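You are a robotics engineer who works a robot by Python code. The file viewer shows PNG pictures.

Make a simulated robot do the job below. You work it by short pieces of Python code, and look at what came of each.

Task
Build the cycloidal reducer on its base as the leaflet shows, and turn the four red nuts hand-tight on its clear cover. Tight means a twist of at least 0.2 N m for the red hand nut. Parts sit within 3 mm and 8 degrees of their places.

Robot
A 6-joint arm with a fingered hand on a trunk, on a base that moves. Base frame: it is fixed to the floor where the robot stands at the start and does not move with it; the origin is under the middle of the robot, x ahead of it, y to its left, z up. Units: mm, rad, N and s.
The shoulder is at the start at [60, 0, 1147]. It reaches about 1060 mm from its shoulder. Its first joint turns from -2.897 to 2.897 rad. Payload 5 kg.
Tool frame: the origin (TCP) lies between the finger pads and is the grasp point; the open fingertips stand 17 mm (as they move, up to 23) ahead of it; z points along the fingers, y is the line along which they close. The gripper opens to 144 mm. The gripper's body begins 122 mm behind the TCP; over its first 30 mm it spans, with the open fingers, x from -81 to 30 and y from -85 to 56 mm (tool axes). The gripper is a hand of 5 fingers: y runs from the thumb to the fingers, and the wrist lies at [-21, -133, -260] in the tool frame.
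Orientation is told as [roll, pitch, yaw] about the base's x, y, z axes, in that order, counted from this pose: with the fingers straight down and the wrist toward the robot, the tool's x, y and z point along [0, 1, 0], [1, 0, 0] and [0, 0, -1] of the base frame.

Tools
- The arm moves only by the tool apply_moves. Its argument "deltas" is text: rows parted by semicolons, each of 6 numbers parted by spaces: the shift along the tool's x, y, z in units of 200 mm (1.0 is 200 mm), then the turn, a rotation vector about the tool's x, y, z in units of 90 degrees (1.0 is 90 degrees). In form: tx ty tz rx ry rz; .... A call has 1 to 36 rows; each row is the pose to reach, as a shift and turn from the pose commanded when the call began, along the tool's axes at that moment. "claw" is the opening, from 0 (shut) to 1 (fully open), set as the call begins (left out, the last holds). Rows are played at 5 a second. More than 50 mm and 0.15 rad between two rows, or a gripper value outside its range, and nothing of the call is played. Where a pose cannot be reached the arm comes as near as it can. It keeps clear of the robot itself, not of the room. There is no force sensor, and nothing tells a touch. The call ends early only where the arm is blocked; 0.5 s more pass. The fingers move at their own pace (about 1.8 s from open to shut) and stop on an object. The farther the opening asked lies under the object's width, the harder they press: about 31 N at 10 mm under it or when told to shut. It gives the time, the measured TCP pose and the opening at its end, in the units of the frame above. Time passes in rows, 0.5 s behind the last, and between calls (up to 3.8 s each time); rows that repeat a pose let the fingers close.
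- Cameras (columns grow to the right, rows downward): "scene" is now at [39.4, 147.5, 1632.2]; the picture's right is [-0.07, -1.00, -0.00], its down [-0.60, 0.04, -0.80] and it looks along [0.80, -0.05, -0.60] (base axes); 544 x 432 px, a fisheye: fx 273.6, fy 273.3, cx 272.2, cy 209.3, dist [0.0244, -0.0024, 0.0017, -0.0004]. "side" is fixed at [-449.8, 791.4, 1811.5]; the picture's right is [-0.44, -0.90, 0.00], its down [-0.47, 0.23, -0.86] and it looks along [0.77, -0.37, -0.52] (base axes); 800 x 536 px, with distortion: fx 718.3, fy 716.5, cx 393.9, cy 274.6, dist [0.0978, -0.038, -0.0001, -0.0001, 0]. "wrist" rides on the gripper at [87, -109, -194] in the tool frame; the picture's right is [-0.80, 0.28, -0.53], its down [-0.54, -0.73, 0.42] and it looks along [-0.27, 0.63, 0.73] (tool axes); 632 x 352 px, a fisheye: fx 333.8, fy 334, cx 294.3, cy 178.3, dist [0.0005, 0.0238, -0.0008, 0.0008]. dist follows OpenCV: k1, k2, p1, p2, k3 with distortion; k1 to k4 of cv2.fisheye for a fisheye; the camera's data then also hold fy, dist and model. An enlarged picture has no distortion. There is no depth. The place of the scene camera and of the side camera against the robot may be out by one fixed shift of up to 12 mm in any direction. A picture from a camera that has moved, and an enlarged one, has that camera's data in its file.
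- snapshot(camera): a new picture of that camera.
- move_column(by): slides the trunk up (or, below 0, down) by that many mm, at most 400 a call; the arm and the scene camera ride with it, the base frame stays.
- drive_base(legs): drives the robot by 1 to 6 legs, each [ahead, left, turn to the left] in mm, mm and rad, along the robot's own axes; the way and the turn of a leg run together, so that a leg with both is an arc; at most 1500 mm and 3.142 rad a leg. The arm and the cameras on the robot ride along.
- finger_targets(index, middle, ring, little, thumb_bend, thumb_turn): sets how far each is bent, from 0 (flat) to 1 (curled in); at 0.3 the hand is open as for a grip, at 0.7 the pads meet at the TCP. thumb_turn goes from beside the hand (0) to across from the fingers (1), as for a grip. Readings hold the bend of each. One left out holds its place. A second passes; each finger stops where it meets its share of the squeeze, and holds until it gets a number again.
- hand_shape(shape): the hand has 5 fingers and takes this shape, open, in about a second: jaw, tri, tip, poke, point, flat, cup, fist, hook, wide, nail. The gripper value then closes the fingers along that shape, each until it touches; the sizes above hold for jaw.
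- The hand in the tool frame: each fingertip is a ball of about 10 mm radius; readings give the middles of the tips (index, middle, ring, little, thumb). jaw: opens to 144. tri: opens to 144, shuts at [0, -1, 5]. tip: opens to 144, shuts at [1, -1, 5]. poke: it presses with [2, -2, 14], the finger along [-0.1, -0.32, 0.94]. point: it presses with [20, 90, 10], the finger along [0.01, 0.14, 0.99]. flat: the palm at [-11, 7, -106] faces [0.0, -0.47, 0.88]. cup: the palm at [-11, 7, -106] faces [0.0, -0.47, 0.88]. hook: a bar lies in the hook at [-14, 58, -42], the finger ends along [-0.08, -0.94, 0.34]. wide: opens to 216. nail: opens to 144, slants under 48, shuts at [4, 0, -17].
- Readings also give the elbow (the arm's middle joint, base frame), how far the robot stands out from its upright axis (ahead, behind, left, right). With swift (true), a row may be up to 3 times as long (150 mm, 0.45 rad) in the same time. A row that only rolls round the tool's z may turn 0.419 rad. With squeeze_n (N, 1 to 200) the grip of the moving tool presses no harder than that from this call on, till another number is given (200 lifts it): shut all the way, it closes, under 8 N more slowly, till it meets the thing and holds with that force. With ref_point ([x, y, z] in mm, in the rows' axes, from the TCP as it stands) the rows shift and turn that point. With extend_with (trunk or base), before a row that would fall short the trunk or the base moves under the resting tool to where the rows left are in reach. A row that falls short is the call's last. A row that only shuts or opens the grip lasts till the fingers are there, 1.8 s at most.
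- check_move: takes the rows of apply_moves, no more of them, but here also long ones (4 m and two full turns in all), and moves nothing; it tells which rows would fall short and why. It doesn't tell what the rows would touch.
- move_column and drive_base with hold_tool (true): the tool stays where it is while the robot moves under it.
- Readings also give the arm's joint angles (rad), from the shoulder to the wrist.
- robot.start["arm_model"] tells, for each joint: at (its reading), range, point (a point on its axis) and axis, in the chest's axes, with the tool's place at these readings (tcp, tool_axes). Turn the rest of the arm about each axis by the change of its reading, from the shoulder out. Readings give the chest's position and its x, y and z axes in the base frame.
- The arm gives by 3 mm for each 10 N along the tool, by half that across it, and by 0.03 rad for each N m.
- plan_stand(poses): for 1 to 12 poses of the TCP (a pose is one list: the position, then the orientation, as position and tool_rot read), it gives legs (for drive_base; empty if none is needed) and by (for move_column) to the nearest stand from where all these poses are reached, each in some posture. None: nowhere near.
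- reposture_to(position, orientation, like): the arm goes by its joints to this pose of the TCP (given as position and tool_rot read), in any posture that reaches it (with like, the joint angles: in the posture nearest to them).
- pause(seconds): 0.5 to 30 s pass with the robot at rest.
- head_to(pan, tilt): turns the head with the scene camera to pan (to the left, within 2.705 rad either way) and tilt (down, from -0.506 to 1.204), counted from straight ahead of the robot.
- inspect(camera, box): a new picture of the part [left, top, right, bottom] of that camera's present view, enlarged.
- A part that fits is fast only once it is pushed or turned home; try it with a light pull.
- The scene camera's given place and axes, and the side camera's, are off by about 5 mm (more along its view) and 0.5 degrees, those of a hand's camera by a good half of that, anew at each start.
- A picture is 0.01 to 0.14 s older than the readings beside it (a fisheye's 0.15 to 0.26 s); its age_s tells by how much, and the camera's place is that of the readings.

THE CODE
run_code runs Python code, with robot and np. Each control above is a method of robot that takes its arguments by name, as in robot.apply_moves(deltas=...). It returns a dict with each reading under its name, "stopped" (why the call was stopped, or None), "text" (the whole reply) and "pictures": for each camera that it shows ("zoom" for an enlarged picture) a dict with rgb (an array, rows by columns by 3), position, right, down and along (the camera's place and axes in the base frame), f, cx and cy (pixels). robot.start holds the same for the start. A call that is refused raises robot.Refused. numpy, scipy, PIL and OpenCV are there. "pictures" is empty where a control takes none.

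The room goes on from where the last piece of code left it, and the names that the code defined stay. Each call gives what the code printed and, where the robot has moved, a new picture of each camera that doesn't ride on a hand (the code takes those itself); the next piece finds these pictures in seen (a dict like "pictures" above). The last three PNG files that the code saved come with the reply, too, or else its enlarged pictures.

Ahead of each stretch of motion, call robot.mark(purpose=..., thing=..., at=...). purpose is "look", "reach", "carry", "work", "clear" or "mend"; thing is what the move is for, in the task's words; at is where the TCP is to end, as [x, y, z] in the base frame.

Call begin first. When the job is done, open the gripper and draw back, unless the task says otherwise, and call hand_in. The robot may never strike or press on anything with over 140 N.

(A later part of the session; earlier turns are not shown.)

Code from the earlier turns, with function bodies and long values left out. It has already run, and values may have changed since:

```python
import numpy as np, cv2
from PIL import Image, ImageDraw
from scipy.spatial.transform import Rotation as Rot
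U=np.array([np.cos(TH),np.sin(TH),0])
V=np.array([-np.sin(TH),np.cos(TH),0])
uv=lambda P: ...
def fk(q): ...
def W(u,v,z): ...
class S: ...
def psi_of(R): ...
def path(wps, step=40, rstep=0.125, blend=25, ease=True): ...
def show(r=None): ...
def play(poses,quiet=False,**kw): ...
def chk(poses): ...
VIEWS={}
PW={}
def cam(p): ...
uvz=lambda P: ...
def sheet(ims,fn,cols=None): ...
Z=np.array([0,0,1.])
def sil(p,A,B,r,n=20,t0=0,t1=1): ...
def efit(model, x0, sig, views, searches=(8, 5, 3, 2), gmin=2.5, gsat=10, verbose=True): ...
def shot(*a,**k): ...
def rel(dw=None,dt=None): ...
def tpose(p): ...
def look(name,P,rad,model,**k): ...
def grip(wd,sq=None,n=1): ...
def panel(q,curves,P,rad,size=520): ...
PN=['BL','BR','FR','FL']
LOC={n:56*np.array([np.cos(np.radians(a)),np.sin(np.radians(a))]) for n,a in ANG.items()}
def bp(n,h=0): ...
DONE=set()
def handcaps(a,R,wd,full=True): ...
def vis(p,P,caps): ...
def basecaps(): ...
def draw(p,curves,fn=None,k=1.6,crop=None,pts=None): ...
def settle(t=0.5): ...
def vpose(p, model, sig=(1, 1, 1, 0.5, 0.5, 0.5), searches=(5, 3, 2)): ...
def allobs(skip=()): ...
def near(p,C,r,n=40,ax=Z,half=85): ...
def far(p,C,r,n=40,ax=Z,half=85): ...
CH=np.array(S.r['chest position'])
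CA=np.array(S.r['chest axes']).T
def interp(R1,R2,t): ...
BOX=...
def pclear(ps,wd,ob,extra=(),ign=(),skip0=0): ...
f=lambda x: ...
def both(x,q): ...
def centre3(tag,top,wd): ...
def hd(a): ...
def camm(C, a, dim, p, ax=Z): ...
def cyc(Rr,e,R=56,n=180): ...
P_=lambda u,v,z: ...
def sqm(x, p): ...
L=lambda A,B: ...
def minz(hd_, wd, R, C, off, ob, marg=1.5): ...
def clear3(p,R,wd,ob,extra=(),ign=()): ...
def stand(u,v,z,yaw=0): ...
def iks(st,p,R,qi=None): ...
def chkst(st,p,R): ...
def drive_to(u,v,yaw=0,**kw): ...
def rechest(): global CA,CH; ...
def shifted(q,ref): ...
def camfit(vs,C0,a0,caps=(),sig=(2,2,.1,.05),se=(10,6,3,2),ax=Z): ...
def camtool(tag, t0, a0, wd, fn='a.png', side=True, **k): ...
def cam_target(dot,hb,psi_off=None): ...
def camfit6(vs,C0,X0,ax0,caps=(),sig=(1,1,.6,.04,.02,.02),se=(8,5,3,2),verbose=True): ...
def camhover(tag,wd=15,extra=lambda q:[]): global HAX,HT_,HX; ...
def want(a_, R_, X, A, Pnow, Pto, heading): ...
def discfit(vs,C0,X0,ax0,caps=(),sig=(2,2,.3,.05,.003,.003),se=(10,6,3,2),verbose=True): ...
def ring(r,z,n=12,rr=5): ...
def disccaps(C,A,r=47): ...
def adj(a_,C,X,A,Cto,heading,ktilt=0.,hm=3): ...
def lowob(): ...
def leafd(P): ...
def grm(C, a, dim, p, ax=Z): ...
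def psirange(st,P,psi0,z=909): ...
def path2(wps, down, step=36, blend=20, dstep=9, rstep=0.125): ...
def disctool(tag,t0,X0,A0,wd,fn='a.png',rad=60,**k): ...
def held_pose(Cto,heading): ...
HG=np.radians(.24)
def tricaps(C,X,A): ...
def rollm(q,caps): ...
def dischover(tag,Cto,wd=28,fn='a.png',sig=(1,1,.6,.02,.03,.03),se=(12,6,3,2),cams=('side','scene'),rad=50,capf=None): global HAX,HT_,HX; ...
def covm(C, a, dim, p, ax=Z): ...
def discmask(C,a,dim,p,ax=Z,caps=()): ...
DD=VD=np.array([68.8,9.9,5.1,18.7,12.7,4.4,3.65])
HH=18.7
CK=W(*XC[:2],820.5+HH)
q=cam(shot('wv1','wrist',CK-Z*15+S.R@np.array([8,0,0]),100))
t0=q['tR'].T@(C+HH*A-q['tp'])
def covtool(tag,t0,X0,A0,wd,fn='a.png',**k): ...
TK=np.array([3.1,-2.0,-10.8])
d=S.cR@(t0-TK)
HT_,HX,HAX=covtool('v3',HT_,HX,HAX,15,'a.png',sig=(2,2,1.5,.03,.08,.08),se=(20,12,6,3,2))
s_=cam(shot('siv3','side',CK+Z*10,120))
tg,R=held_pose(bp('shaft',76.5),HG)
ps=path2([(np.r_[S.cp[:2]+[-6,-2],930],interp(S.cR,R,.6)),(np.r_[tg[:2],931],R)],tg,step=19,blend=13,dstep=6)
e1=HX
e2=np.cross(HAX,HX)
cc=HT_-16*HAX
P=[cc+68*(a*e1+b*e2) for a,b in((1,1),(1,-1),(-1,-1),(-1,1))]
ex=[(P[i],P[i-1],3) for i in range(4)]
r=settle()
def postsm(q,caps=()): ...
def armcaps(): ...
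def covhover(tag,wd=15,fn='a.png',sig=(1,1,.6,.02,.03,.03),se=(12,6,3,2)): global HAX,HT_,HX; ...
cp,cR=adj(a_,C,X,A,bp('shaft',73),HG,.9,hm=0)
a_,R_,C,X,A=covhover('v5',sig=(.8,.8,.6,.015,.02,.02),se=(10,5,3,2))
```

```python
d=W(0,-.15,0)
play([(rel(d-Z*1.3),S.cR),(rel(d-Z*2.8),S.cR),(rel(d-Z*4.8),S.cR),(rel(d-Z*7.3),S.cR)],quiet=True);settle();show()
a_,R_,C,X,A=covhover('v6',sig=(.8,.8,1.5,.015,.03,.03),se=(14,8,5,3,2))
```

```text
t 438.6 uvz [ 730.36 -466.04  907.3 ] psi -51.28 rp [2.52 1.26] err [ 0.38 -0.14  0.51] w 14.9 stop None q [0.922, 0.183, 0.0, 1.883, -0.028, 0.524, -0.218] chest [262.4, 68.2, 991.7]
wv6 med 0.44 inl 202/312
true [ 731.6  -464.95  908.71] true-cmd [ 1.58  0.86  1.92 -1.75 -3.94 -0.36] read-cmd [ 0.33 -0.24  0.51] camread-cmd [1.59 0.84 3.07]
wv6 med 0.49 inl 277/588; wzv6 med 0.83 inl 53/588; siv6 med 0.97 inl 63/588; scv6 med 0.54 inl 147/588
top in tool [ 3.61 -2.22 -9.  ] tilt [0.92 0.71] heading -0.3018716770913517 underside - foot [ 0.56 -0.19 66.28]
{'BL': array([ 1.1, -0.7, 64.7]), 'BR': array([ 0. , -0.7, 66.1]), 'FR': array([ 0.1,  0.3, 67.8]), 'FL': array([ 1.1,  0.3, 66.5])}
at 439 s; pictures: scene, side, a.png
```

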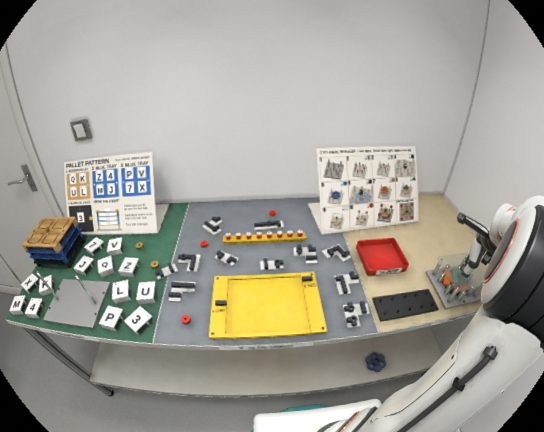

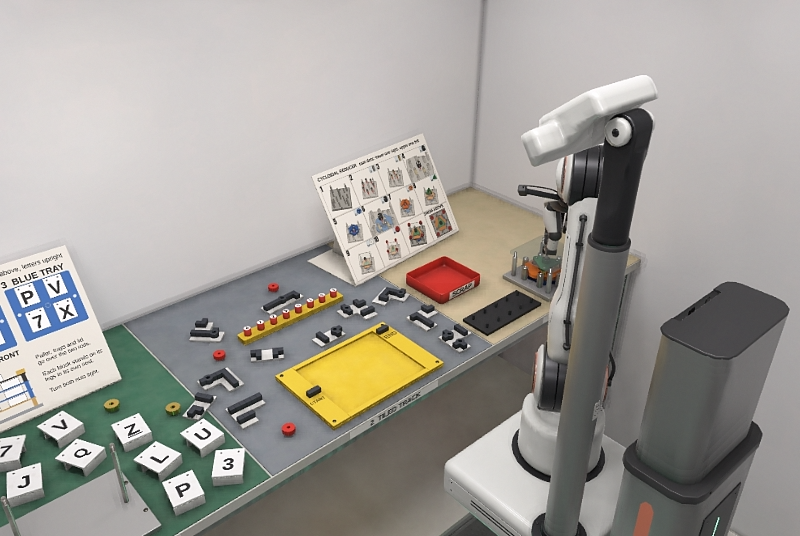

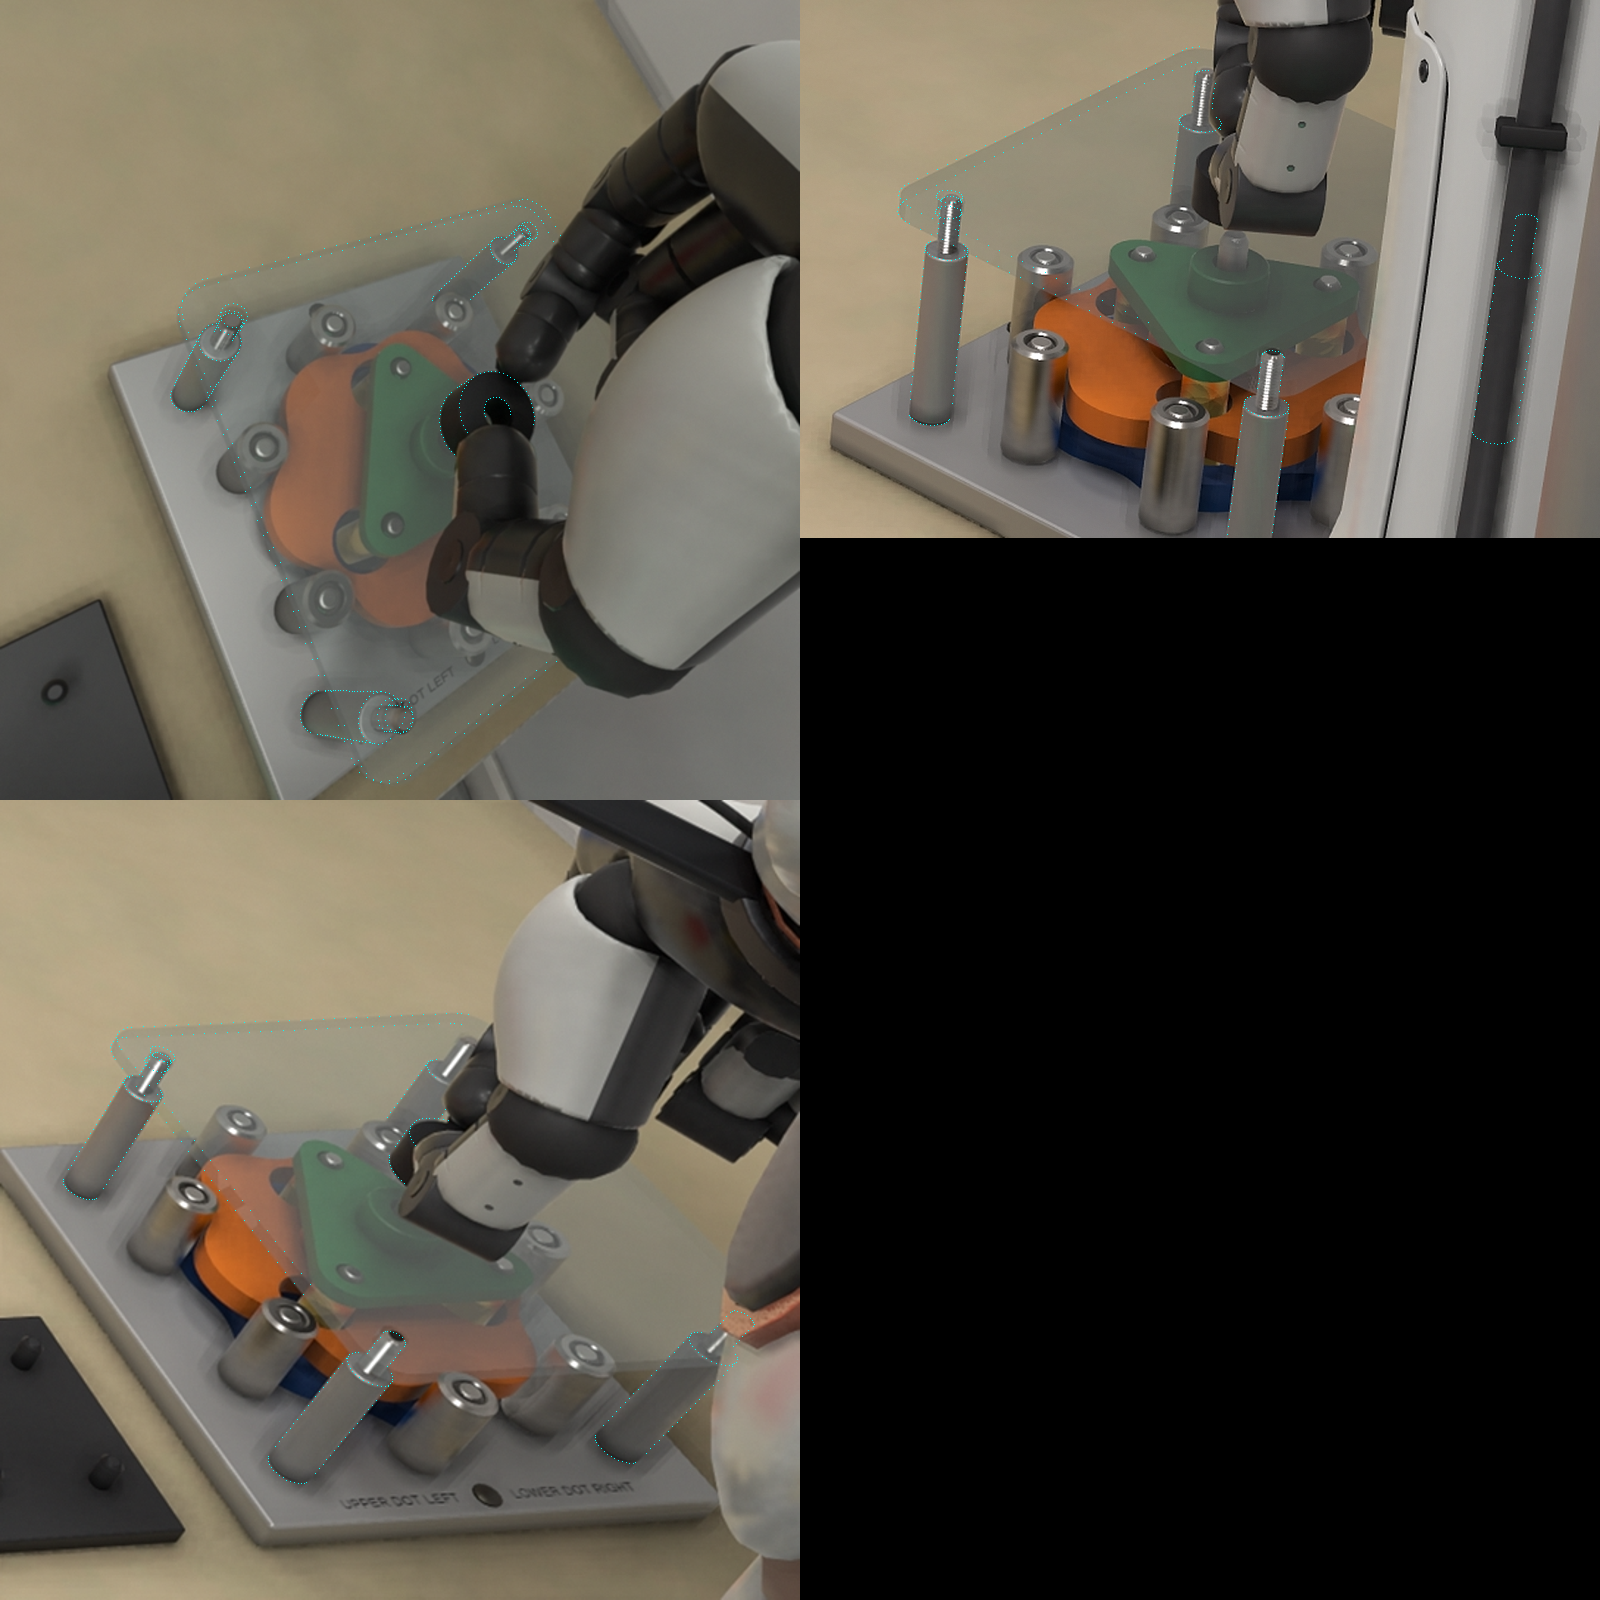

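```python
import inspect as _i
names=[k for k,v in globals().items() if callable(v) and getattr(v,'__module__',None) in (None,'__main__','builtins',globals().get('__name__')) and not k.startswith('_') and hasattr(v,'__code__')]
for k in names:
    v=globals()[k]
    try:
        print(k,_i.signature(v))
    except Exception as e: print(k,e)
```

```text
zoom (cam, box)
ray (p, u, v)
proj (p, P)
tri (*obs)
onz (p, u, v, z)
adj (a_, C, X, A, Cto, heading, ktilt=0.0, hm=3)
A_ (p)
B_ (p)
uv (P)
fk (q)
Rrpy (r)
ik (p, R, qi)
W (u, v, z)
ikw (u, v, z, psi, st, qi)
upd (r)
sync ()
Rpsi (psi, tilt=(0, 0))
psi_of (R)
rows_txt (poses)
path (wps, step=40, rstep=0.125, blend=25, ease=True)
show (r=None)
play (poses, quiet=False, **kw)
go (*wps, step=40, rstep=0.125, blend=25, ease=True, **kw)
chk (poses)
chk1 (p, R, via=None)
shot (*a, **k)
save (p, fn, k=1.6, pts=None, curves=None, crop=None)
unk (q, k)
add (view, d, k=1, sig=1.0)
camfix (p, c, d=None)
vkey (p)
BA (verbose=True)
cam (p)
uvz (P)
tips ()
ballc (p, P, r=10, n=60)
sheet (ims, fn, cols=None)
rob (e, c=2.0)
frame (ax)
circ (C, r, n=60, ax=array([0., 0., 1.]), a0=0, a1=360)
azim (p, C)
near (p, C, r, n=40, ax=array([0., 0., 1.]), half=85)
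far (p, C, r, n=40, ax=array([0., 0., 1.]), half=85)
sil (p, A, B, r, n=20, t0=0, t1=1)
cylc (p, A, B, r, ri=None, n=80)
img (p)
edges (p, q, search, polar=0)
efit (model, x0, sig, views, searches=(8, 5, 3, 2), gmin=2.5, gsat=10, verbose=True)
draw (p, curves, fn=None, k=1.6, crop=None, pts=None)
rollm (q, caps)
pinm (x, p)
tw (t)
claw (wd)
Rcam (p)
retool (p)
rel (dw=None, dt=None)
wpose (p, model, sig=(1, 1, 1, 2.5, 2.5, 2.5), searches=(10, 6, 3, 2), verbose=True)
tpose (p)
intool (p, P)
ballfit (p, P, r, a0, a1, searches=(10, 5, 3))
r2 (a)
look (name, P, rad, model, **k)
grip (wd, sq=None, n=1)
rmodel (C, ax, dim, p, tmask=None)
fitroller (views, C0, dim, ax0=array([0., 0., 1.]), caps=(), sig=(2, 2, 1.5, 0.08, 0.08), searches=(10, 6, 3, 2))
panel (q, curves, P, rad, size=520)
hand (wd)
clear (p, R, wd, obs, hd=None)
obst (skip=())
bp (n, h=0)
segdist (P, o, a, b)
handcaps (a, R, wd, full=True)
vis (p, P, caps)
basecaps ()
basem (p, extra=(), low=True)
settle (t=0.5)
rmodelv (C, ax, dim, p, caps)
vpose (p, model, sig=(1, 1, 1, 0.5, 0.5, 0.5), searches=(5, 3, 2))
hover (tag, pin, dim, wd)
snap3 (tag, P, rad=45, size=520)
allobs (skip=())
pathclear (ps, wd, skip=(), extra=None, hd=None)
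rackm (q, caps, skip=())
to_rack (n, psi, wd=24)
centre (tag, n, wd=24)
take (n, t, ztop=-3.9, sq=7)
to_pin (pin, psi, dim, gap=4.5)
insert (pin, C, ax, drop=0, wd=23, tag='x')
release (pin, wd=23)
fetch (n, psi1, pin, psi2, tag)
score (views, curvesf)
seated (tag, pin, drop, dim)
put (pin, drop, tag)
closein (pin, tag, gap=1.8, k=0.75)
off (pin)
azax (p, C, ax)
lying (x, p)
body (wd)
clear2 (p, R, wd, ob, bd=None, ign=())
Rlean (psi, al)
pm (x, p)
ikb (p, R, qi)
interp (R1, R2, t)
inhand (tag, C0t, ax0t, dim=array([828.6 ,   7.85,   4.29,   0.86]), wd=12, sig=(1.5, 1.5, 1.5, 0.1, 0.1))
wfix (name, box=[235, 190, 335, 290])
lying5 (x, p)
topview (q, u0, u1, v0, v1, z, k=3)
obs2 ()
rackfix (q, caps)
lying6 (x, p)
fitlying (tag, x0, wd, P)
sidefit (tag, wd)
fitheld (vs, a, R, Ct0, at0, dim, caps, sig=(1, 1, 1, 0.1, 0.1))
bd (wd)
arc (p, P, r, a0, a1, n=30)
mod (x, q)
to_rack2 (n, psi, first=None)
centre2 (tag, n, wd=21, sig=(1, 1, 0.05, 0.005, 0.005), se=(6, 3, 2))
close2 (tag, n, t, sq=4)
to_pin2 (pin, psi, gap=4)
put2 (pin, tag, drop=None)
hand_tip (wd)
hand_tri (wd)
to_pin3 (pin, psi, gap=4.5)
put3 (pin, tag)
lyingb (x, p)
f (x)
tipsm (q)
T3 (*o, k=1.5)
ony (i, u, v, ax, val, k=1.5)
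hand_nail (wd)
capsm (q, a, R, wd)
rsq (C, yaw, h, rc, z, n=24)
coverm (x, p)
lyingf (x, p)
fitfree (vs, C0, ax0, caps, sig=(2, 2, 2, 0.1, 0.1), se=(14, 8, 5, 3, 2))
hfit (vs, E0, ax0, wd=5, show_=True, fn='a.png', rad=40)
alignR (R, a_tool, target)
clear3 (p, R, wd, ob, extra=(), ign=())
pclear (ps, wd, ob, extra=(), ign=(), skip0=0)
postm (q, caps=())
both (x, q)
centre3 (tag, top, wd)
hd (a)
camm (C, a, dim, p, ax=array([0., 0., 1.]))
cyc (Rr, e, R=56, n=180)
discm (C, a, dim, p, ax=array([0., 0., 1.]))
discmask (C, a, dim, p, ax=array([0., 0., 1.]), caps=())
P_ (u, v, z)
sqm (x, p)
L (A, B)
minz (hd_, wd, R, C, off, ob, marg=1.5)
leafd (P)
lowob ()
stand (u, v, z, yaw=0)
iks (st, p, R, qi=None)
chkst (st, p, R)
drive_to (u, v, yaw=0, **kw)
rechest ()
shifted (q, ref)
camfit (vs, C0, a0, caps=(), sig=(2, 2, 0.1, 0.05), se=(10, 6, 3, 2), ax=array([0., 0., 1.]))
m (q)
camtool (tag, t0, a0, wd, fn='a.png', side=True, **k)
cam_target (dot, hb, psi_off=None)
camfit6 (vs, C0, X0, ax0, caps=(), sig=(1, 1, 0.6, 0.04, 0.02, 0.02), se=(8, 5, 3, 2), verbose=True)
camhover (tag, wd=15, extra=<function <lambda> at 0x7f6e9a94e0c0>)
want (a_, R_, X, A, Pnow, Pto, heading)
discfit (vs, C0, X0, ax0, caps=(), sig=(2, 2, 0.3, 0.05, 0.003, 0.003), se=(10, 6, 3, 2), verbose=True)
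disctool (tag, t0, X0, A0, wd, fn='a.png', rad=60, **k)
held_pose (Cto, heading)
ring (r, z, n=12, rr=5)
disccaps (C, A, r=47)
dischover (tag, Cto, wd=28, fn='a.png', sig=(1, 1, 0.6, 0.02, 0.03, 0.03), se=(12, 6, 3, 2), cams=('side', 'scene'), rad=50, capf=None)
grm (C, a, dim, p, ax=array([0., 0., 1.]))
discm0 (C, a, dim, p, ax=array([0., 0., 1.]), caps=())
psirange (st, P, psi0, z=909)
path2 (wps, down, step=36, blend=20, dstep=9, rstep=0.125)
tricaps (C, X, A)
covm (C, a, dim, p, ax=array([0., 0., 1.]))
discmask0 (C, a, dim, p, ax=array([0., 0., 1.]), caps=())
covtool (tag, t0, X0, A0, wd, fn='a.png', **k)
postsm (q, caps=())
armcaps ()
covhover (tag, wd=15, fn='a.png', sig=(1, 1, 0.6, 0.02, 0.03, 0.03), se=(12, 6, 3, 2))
at 439 s; pictures: none, as the robot has not moved
```

```python
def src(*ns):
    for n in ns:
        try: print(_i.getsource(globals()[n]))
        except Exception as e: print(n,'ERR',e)
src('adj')
print(S.keys())
show()
```

```text
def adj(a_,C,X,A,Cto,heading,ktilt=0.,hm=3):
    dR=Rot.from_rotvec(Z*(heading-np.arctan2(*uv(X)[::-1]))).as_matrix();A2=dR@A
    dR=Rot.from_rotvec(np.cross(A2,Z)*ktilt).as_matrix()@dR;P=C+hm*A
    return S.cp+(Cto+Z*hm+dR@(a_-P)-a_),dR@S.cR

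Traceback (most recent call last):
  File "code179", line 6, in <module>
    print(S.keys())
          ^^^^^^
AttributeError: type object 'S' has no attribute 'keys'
at 439 s; pictures: none, as the robot has not moved
```

```python
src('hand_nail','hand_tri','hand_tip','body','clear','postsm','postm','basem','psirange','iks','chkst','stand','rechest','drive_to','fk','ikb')
show();print(S.r['text']);print(BOX.keys(),DD,HH,HT_,HAX)
```

```text
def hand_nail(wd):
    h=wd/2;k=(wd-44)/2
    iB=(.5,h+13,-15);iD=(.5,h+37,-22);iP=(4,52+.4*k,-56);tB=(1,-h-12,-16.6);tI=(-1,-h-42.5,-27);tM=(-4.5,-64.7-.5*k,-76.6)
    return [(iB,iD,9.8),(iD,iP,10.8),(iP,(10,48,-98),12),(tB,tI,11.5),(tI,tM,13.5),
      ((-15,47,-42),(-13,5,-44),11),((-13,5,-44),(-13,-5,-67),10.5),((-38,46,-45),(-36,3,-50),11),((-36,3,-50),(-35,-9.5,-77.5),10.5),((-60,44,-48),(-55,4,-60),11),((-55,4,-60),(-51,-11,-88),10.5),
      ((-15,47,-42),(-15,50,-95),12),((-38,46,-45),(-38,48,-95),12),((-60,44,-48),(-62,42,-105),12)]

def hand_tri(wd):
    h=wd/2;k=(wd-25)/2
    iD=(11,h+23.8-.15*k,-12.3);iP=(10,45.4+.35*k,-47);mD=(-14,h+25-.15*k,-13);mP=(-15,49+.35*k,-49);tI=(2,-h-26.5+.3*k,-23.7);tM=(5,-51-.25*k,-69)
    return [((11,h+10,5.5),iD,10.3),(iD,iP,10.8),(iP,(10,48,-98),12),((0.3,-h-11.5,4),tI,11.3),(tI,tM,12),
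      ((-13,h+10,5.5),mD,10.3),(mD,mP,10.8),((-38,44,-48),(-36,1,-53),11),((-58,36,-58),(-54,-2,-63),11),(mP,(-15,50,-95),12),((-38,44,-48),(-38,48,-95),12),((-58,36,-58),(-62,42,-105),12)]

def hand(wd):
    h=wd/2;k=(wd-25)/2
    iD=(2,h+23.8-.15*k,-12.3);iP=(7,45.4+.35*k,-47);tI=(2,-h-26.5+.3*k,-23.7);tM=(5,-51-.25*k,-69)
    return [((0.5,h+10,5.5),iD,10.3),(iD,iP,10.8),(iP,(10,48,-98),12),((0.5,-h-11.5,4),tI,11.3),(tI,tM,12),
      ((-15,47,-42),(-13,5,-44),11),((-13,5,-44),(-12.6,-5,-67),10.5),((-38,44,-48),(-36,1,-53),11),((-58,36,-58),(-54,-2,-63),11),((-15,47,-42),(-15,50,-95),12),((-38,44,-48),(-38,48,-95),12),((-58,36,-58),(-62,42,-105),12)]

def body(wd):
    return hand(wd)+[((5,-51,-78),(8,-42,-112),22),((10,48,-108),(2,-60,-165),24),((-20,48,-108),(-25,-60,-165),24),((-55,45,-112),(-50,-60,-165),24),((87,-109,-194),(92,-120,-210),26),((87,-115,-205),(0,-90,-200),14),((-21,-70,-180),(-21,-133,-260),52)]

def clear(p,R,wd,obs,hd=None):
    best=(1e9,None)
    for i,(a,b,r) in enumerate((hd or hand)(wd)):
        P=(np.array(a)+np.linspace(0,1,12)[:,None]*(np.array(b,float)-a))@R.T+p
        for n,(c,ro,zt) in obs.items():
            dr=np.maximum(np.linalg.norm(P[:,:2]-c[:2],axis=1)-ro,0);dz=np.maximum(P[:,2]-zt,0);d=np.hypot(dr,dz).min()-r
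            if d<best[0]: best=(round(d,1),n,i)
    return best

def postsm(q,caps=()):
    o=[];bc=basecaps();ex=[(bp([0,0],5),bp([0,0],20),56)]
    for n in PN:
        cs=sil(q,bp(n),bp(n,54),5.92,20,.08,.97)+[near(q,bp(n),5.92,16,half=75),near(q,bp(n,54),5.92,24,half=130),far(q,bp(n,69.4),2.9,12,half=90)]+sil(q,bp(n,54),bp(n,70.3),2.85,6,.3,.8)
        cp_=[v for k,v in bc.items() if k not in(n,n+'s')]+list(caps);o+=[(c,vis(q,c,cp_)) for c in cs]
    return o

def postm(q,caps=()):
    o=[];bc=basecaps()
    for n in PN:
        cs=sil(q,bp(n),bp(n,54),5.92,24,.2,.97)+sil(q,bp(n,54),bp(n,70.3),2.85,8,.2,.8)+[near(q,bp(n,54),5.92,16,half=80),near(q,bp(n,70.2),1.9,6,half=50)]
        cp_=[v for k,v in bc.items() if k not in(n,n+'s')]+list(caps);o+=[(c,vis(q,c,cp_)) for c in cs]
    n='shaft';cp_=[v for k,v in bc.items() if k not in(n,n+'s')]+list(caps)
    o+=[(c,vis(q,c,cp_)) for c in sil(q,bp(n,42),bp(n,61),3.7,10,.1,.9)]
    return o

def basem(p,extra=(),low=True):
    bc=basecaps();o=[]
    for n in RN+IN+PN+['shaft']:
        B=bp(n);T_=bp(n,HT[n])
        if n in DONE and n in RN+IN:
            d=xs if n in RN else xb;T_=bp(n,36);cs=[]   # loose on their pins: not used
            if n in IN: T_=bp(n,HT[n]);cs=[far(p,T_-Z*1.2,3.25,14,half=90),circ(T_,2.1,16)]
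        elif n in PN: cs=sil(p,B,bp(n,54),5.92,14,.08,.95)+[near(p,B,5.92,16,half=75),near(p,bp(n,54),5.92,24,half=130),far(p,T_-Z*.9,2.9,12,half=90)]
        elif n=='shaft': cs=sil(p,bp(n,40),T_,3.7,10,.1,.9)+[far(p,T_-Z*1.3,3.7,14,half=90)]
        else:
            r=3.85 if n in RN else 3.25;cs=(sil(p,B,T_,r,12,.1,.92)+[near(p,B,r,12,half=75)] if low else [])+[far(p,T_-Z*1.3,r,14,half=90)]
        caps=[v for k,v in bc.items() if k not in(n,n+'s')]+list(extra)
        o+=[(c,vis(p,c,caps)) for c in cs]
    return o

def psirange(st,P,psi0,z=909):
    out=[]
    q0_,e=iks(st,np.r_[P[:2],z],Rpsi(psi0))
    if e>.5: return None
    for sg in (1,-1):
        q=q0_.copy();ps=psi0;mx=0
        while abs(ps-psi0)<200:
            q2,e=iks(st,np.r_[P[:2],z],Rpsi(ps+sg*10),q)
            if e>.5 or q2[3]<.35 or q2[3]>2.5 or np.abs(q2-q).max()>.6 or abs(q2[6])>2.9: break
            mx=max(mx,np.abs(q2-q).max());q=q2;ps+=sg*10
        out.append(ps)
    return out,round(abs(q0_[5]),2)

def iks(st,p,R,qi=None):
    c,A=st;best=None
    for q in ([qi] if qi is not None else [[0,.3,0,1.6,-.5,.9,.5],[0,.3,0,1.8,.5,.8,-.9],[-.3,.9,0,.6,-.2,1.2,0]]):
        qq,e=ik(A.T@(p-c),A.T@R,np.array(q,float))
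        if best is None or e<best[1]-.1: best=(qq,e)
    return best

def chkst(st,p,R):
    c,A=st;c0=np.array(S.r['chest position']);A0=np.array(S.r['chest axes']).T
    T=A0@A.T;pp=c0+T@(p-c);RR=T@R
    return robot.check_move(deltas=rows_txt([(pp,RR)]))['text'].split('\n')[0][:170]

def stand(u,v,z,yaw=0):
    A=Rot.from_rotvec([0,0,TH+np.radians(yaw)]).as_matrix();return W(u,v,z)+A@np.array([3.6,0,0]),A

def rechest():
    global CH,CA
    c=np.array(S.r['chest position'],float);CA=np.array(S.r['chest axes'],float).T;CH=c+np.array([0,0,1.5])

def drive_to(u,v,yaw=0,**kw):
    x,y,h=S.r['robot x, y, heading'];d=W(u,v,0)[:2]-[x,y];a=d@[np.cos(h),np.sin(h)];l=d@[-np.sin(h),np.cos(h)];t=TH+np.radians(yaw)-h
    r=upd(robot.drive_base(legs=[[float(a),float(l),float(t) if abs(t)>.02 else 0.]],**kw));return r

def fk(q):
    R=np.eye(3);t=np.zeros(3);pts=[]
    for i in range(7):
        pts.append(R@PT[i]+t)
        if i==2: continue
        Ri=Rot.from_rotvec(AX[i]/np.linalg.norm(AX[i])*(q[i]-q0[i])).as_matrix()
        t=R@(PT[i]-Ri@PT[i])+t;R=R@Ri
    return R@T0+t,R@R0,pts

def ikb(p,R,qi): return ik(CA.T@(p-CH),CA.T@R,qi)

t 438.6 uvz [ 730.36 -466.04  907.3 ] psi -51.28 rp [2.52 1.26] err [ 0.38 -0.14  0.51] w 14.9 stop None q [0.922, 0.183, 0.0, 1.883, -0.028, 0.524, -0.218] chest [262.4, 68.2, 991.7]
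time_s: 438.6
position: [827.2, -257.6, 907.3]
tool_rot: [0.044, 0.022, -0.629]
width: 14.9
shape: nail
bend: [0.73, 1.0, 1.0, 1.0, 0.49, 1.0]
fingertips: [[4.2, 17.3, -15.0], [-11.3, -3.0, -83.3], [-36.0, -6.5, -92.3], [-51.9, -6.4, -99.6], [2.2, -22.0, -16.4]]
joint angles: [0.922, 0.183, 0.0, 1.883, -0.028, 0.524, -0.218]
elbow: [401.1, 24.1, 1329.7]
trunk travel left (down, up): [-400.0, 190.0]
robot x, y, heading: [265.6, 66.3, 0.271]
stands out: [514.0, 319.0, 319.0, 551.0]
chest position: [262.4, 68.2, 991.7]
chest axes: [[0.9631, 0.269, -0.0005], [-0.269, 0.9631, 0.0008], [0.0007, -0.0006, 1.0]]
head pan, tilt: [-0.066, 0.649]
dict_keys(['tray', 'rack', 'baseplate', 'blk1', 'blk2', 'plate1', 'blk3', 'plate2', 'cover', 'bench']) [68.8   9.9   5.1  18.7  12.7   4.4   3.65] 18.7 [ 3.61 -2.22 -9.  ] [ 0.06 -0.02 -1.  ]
at 439 s; pictures: none, as the robot has not moved
```

```python
a_,R_,C,X,A=covhover('cv9')
print(uvz(a_))
```

```text
wcv9 med 0.42 inl 208/312
true [ 731.61 -464.95  908.72] true-cmd [ 1.58  0.86  1.93 -1.74 -3.93 -0.39] read-cmd [ 0.33 -0.24  0.51] camread-cmd [1.59 0.84 3.07]
wcv9 med 0.51 inl 284/588; wzcv9 med 0.76 inl 50/588; sicv9 med 0.93 inl 66/588; sccv9 med 0.53 inl 145/588
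top in tool [ 3.63 -2.22 -9.01] tilt [0.92 0.78] heading -0.30084763045970236 underside - foot [ 0.58 -0.2  66.29]
{'BL': array([ 1.1, -0.7, 64.6]), 'BR': array([ 0.1, -0.7, 66.2]), 'FR': array([ 0.1,  0.3, 67.9]), 'FL': array([ 1.1,  0.3, 66.4])}
[ 731.61 -464.95  908.72]
at 439 s; pictures: a.png
```

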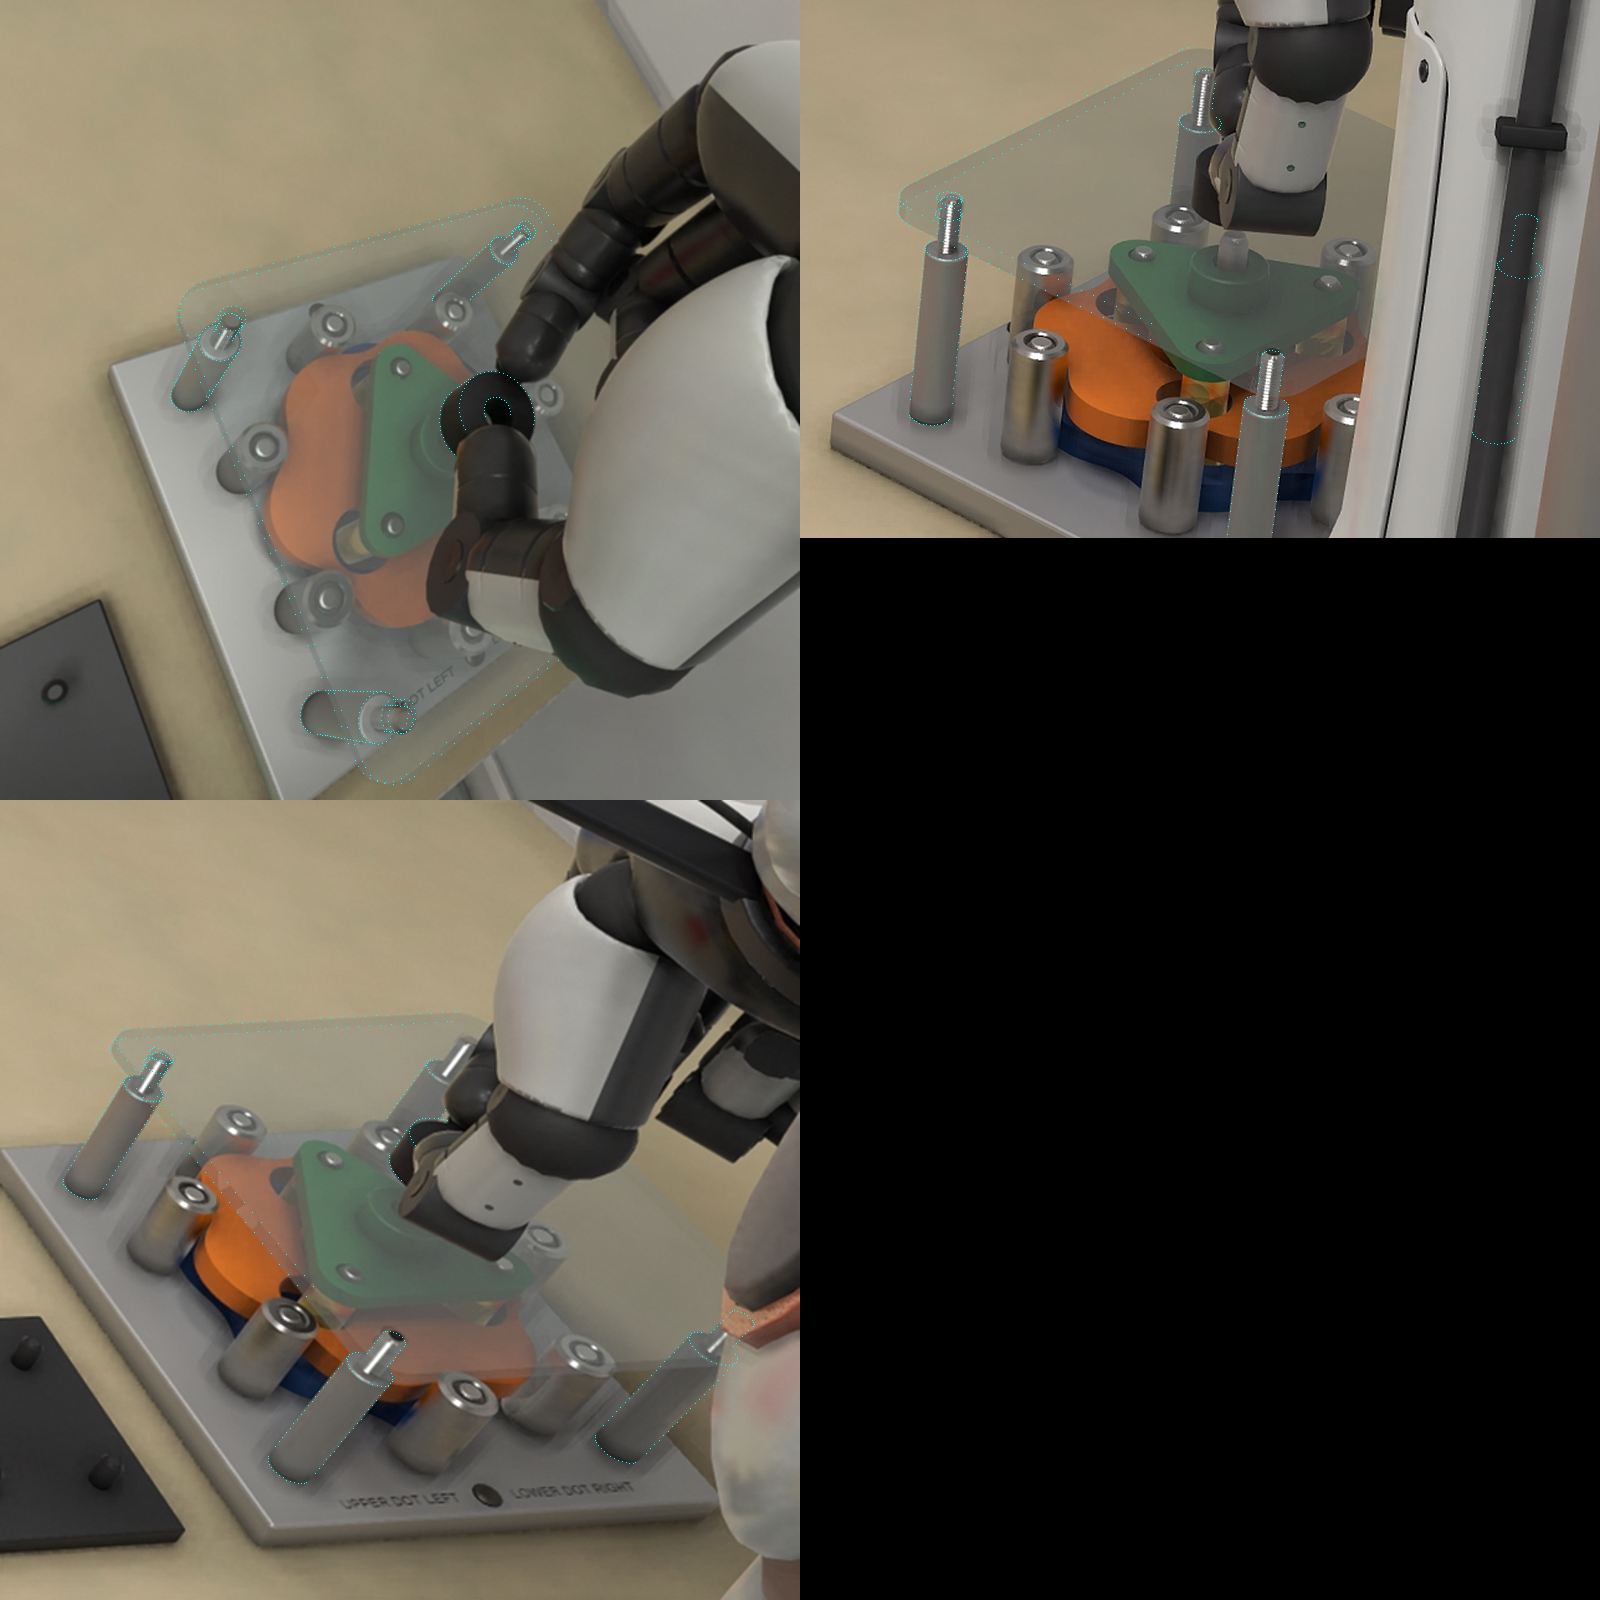

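```python
pt,Rt=adj(a_,C,X,A,bp('shaft',54),np.radians(HG) if HG>0.1 else HG,ktilt=0.4)
print(HG,uvz(pt)-uvz(S.cp),Rot.from_matrix(Rt@S.cR.T).as_rotvec()*57.3)
d=pt-S.cp;dxy=d*[1,1,0]*0.8
robot.mark(purpose='carry',thing='clear cover',at=[float(x) for x in pt])
ps=[(S.cp+dxy*min(1,t*2.2)+Z*d[2]*t,interp(S.cR,Rt,min(1,t*1.5))) for t in (.15,.4,.65,.87,1)]
play(ps);settle()
a_,R_,C,X,A=covhover('cv10')
```

```text
0.0041887902047863905 [ -0.64   0.11 -12.31] [ 0.4  -0.27  0.54]
t 439.8 uvz [ 730.18 -466.31  896.6 ] psi -50.60 rp [2.52 1.26] err [ 0.8  -0.39  2.12] w 15.0 stop None q [0.927, 0.199, 0.0, 1.894, 0.005, 0.496, -0.246] chest [262.2, 68.5, 991.8]
wcv10 med 0.31 inl 232/312
true [ 730.93 -465.71  896.47] true-cmd [ 1.42  0.01  2.   -7.58  0.93 -0.01] read-cmd [ 0.67 -0.59  2.02] camread-cmd [ 1.64 -0.65  2.09]
wcv10 med 0.42 inl 321/588; wzcv10 med 0.64 inl 53/588; sicv10 med 0.46 inl 119/588; sccv10 med 0.43 inl 161/588
top in tool [ 3.91 -2.41 -9.39] tilt [0.38 0.37] heading 0.203682977047733 underside - foot [ 0.14 -0.52 54.44]
{'BL': array([ 0.2, -0.6, 53.7]), 'BR': array([ 0.1, -0.6, 54.5]), 'FR': array([ 0.1, -0.5, 55.2]), 'FL': array([ 0.2, -0.5, 54.4])}
at 440 s; pictures: scene, side, a.png
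```

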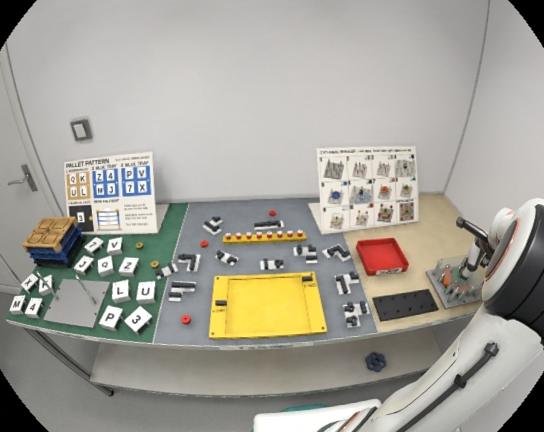

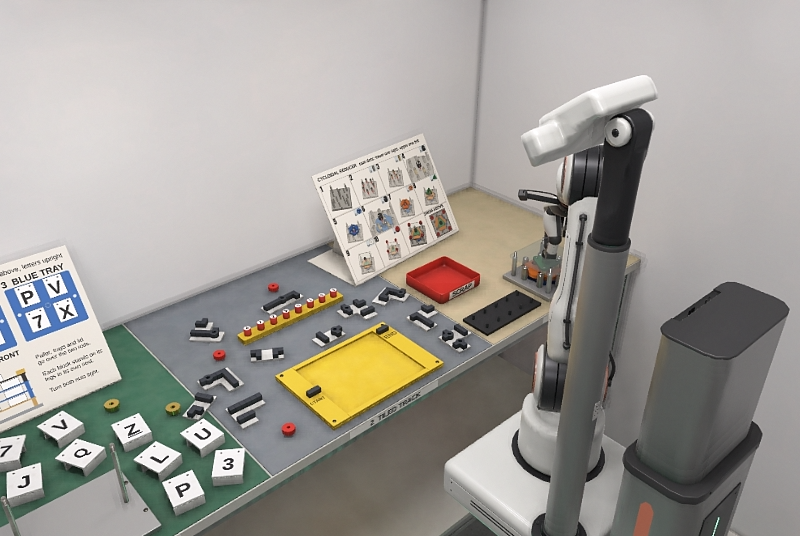

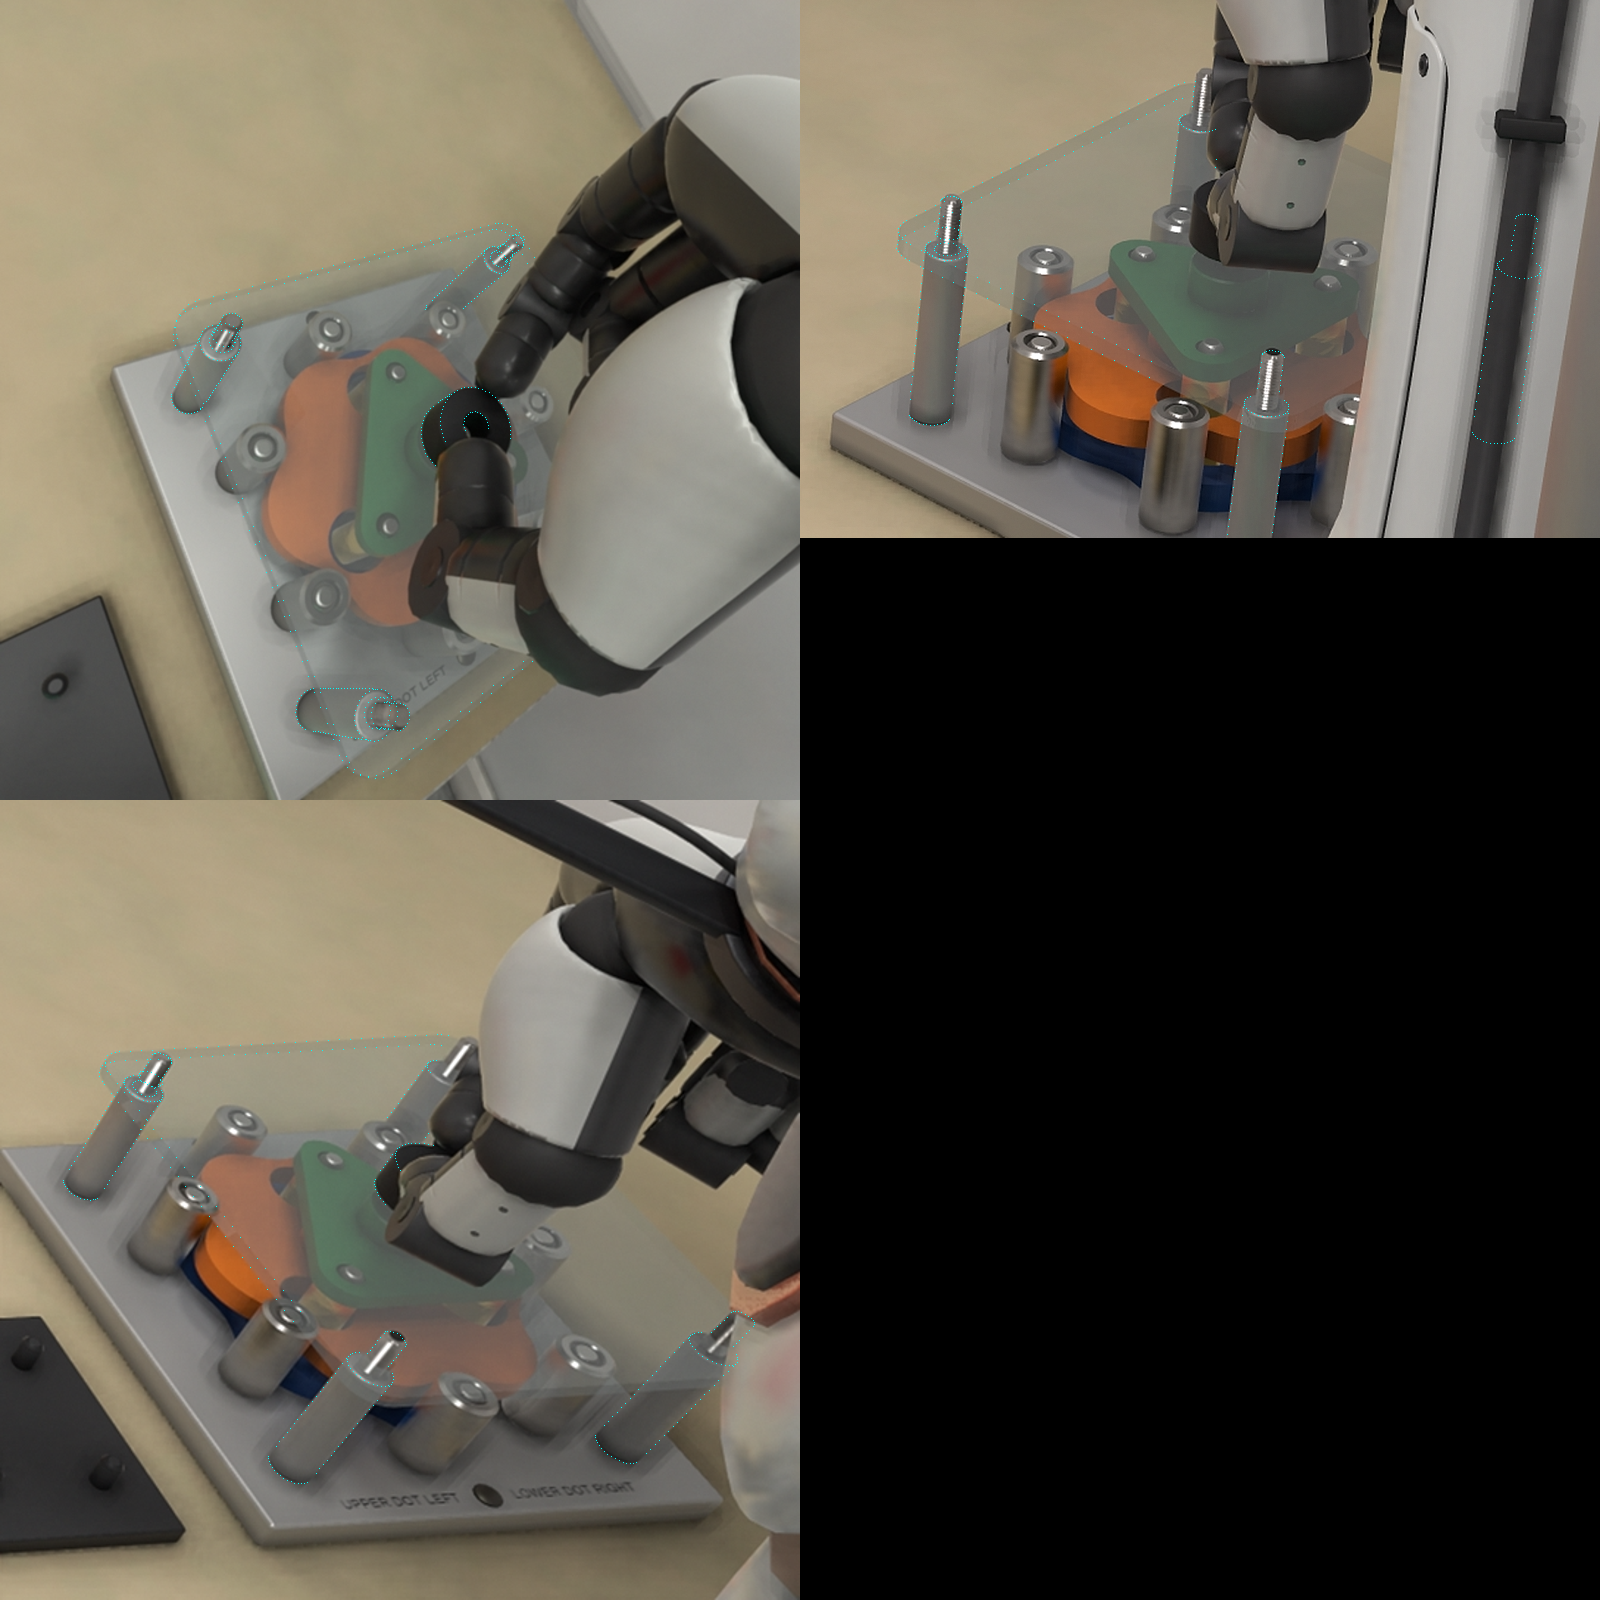

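```python
robot.mark(purpose='clear',thing='clear cover',at=[float(x) for x in S.cp+Z*30])
grip(26,200);DONE.add('cover');BOX.pop('cover',None)
ims=[]
for n in ('N1','N2','N3'):
    for c in ('scene','side'):
        q=cam(shot(c[:2]+n+'b',c,PW[n],40 if c=='scene' else 50));ims.append(panel(q,[],PW[n],36,420))
for c in ('sc','si'):
    q=cam(VIEWS[c+'N4']);ims.append(panel(q,[],PW['N4'],36,420))
sheet(ims,'a.png',4)
r=robot.inspect(camera='scene',box=[320,195,420,235]);Image.fromarray(r['pictures']['zoom']['rgb']).resize((1500,600),Image.LANCZOS).save('b.png') if True else None
print({n:uvz(PW[n]) for n in ('N1','N2','N3','N4')},r['pictures']['zoom']['rgb'].shape)
```

```text
t 442.3 uvz [ 730.19 -465.89  894.5 ] psi -50.88 rp [2.46 1.38] err [0.7  0.01 0.02] w 25.9 stop None q [0.925, 0.201, 0.0, 1.895, 0.005, 0.492, -0.244] chest [262.3, 68.3, 991.7]
[3.6, 25.1, -14.8] [3.1, -25.0, -17.0]
{'N1': array([1150.98,   96.51,  834.47]), 'N2': array([992.04, 338.81, 834.46]), 'N3': array([696.91, 355.52, 834.48]), 'N4': array([ 724.2 , -649.25,  833.  ])} (544, 544, 3)
at 442 s; pictures: scene, side, a.png, b.png
```

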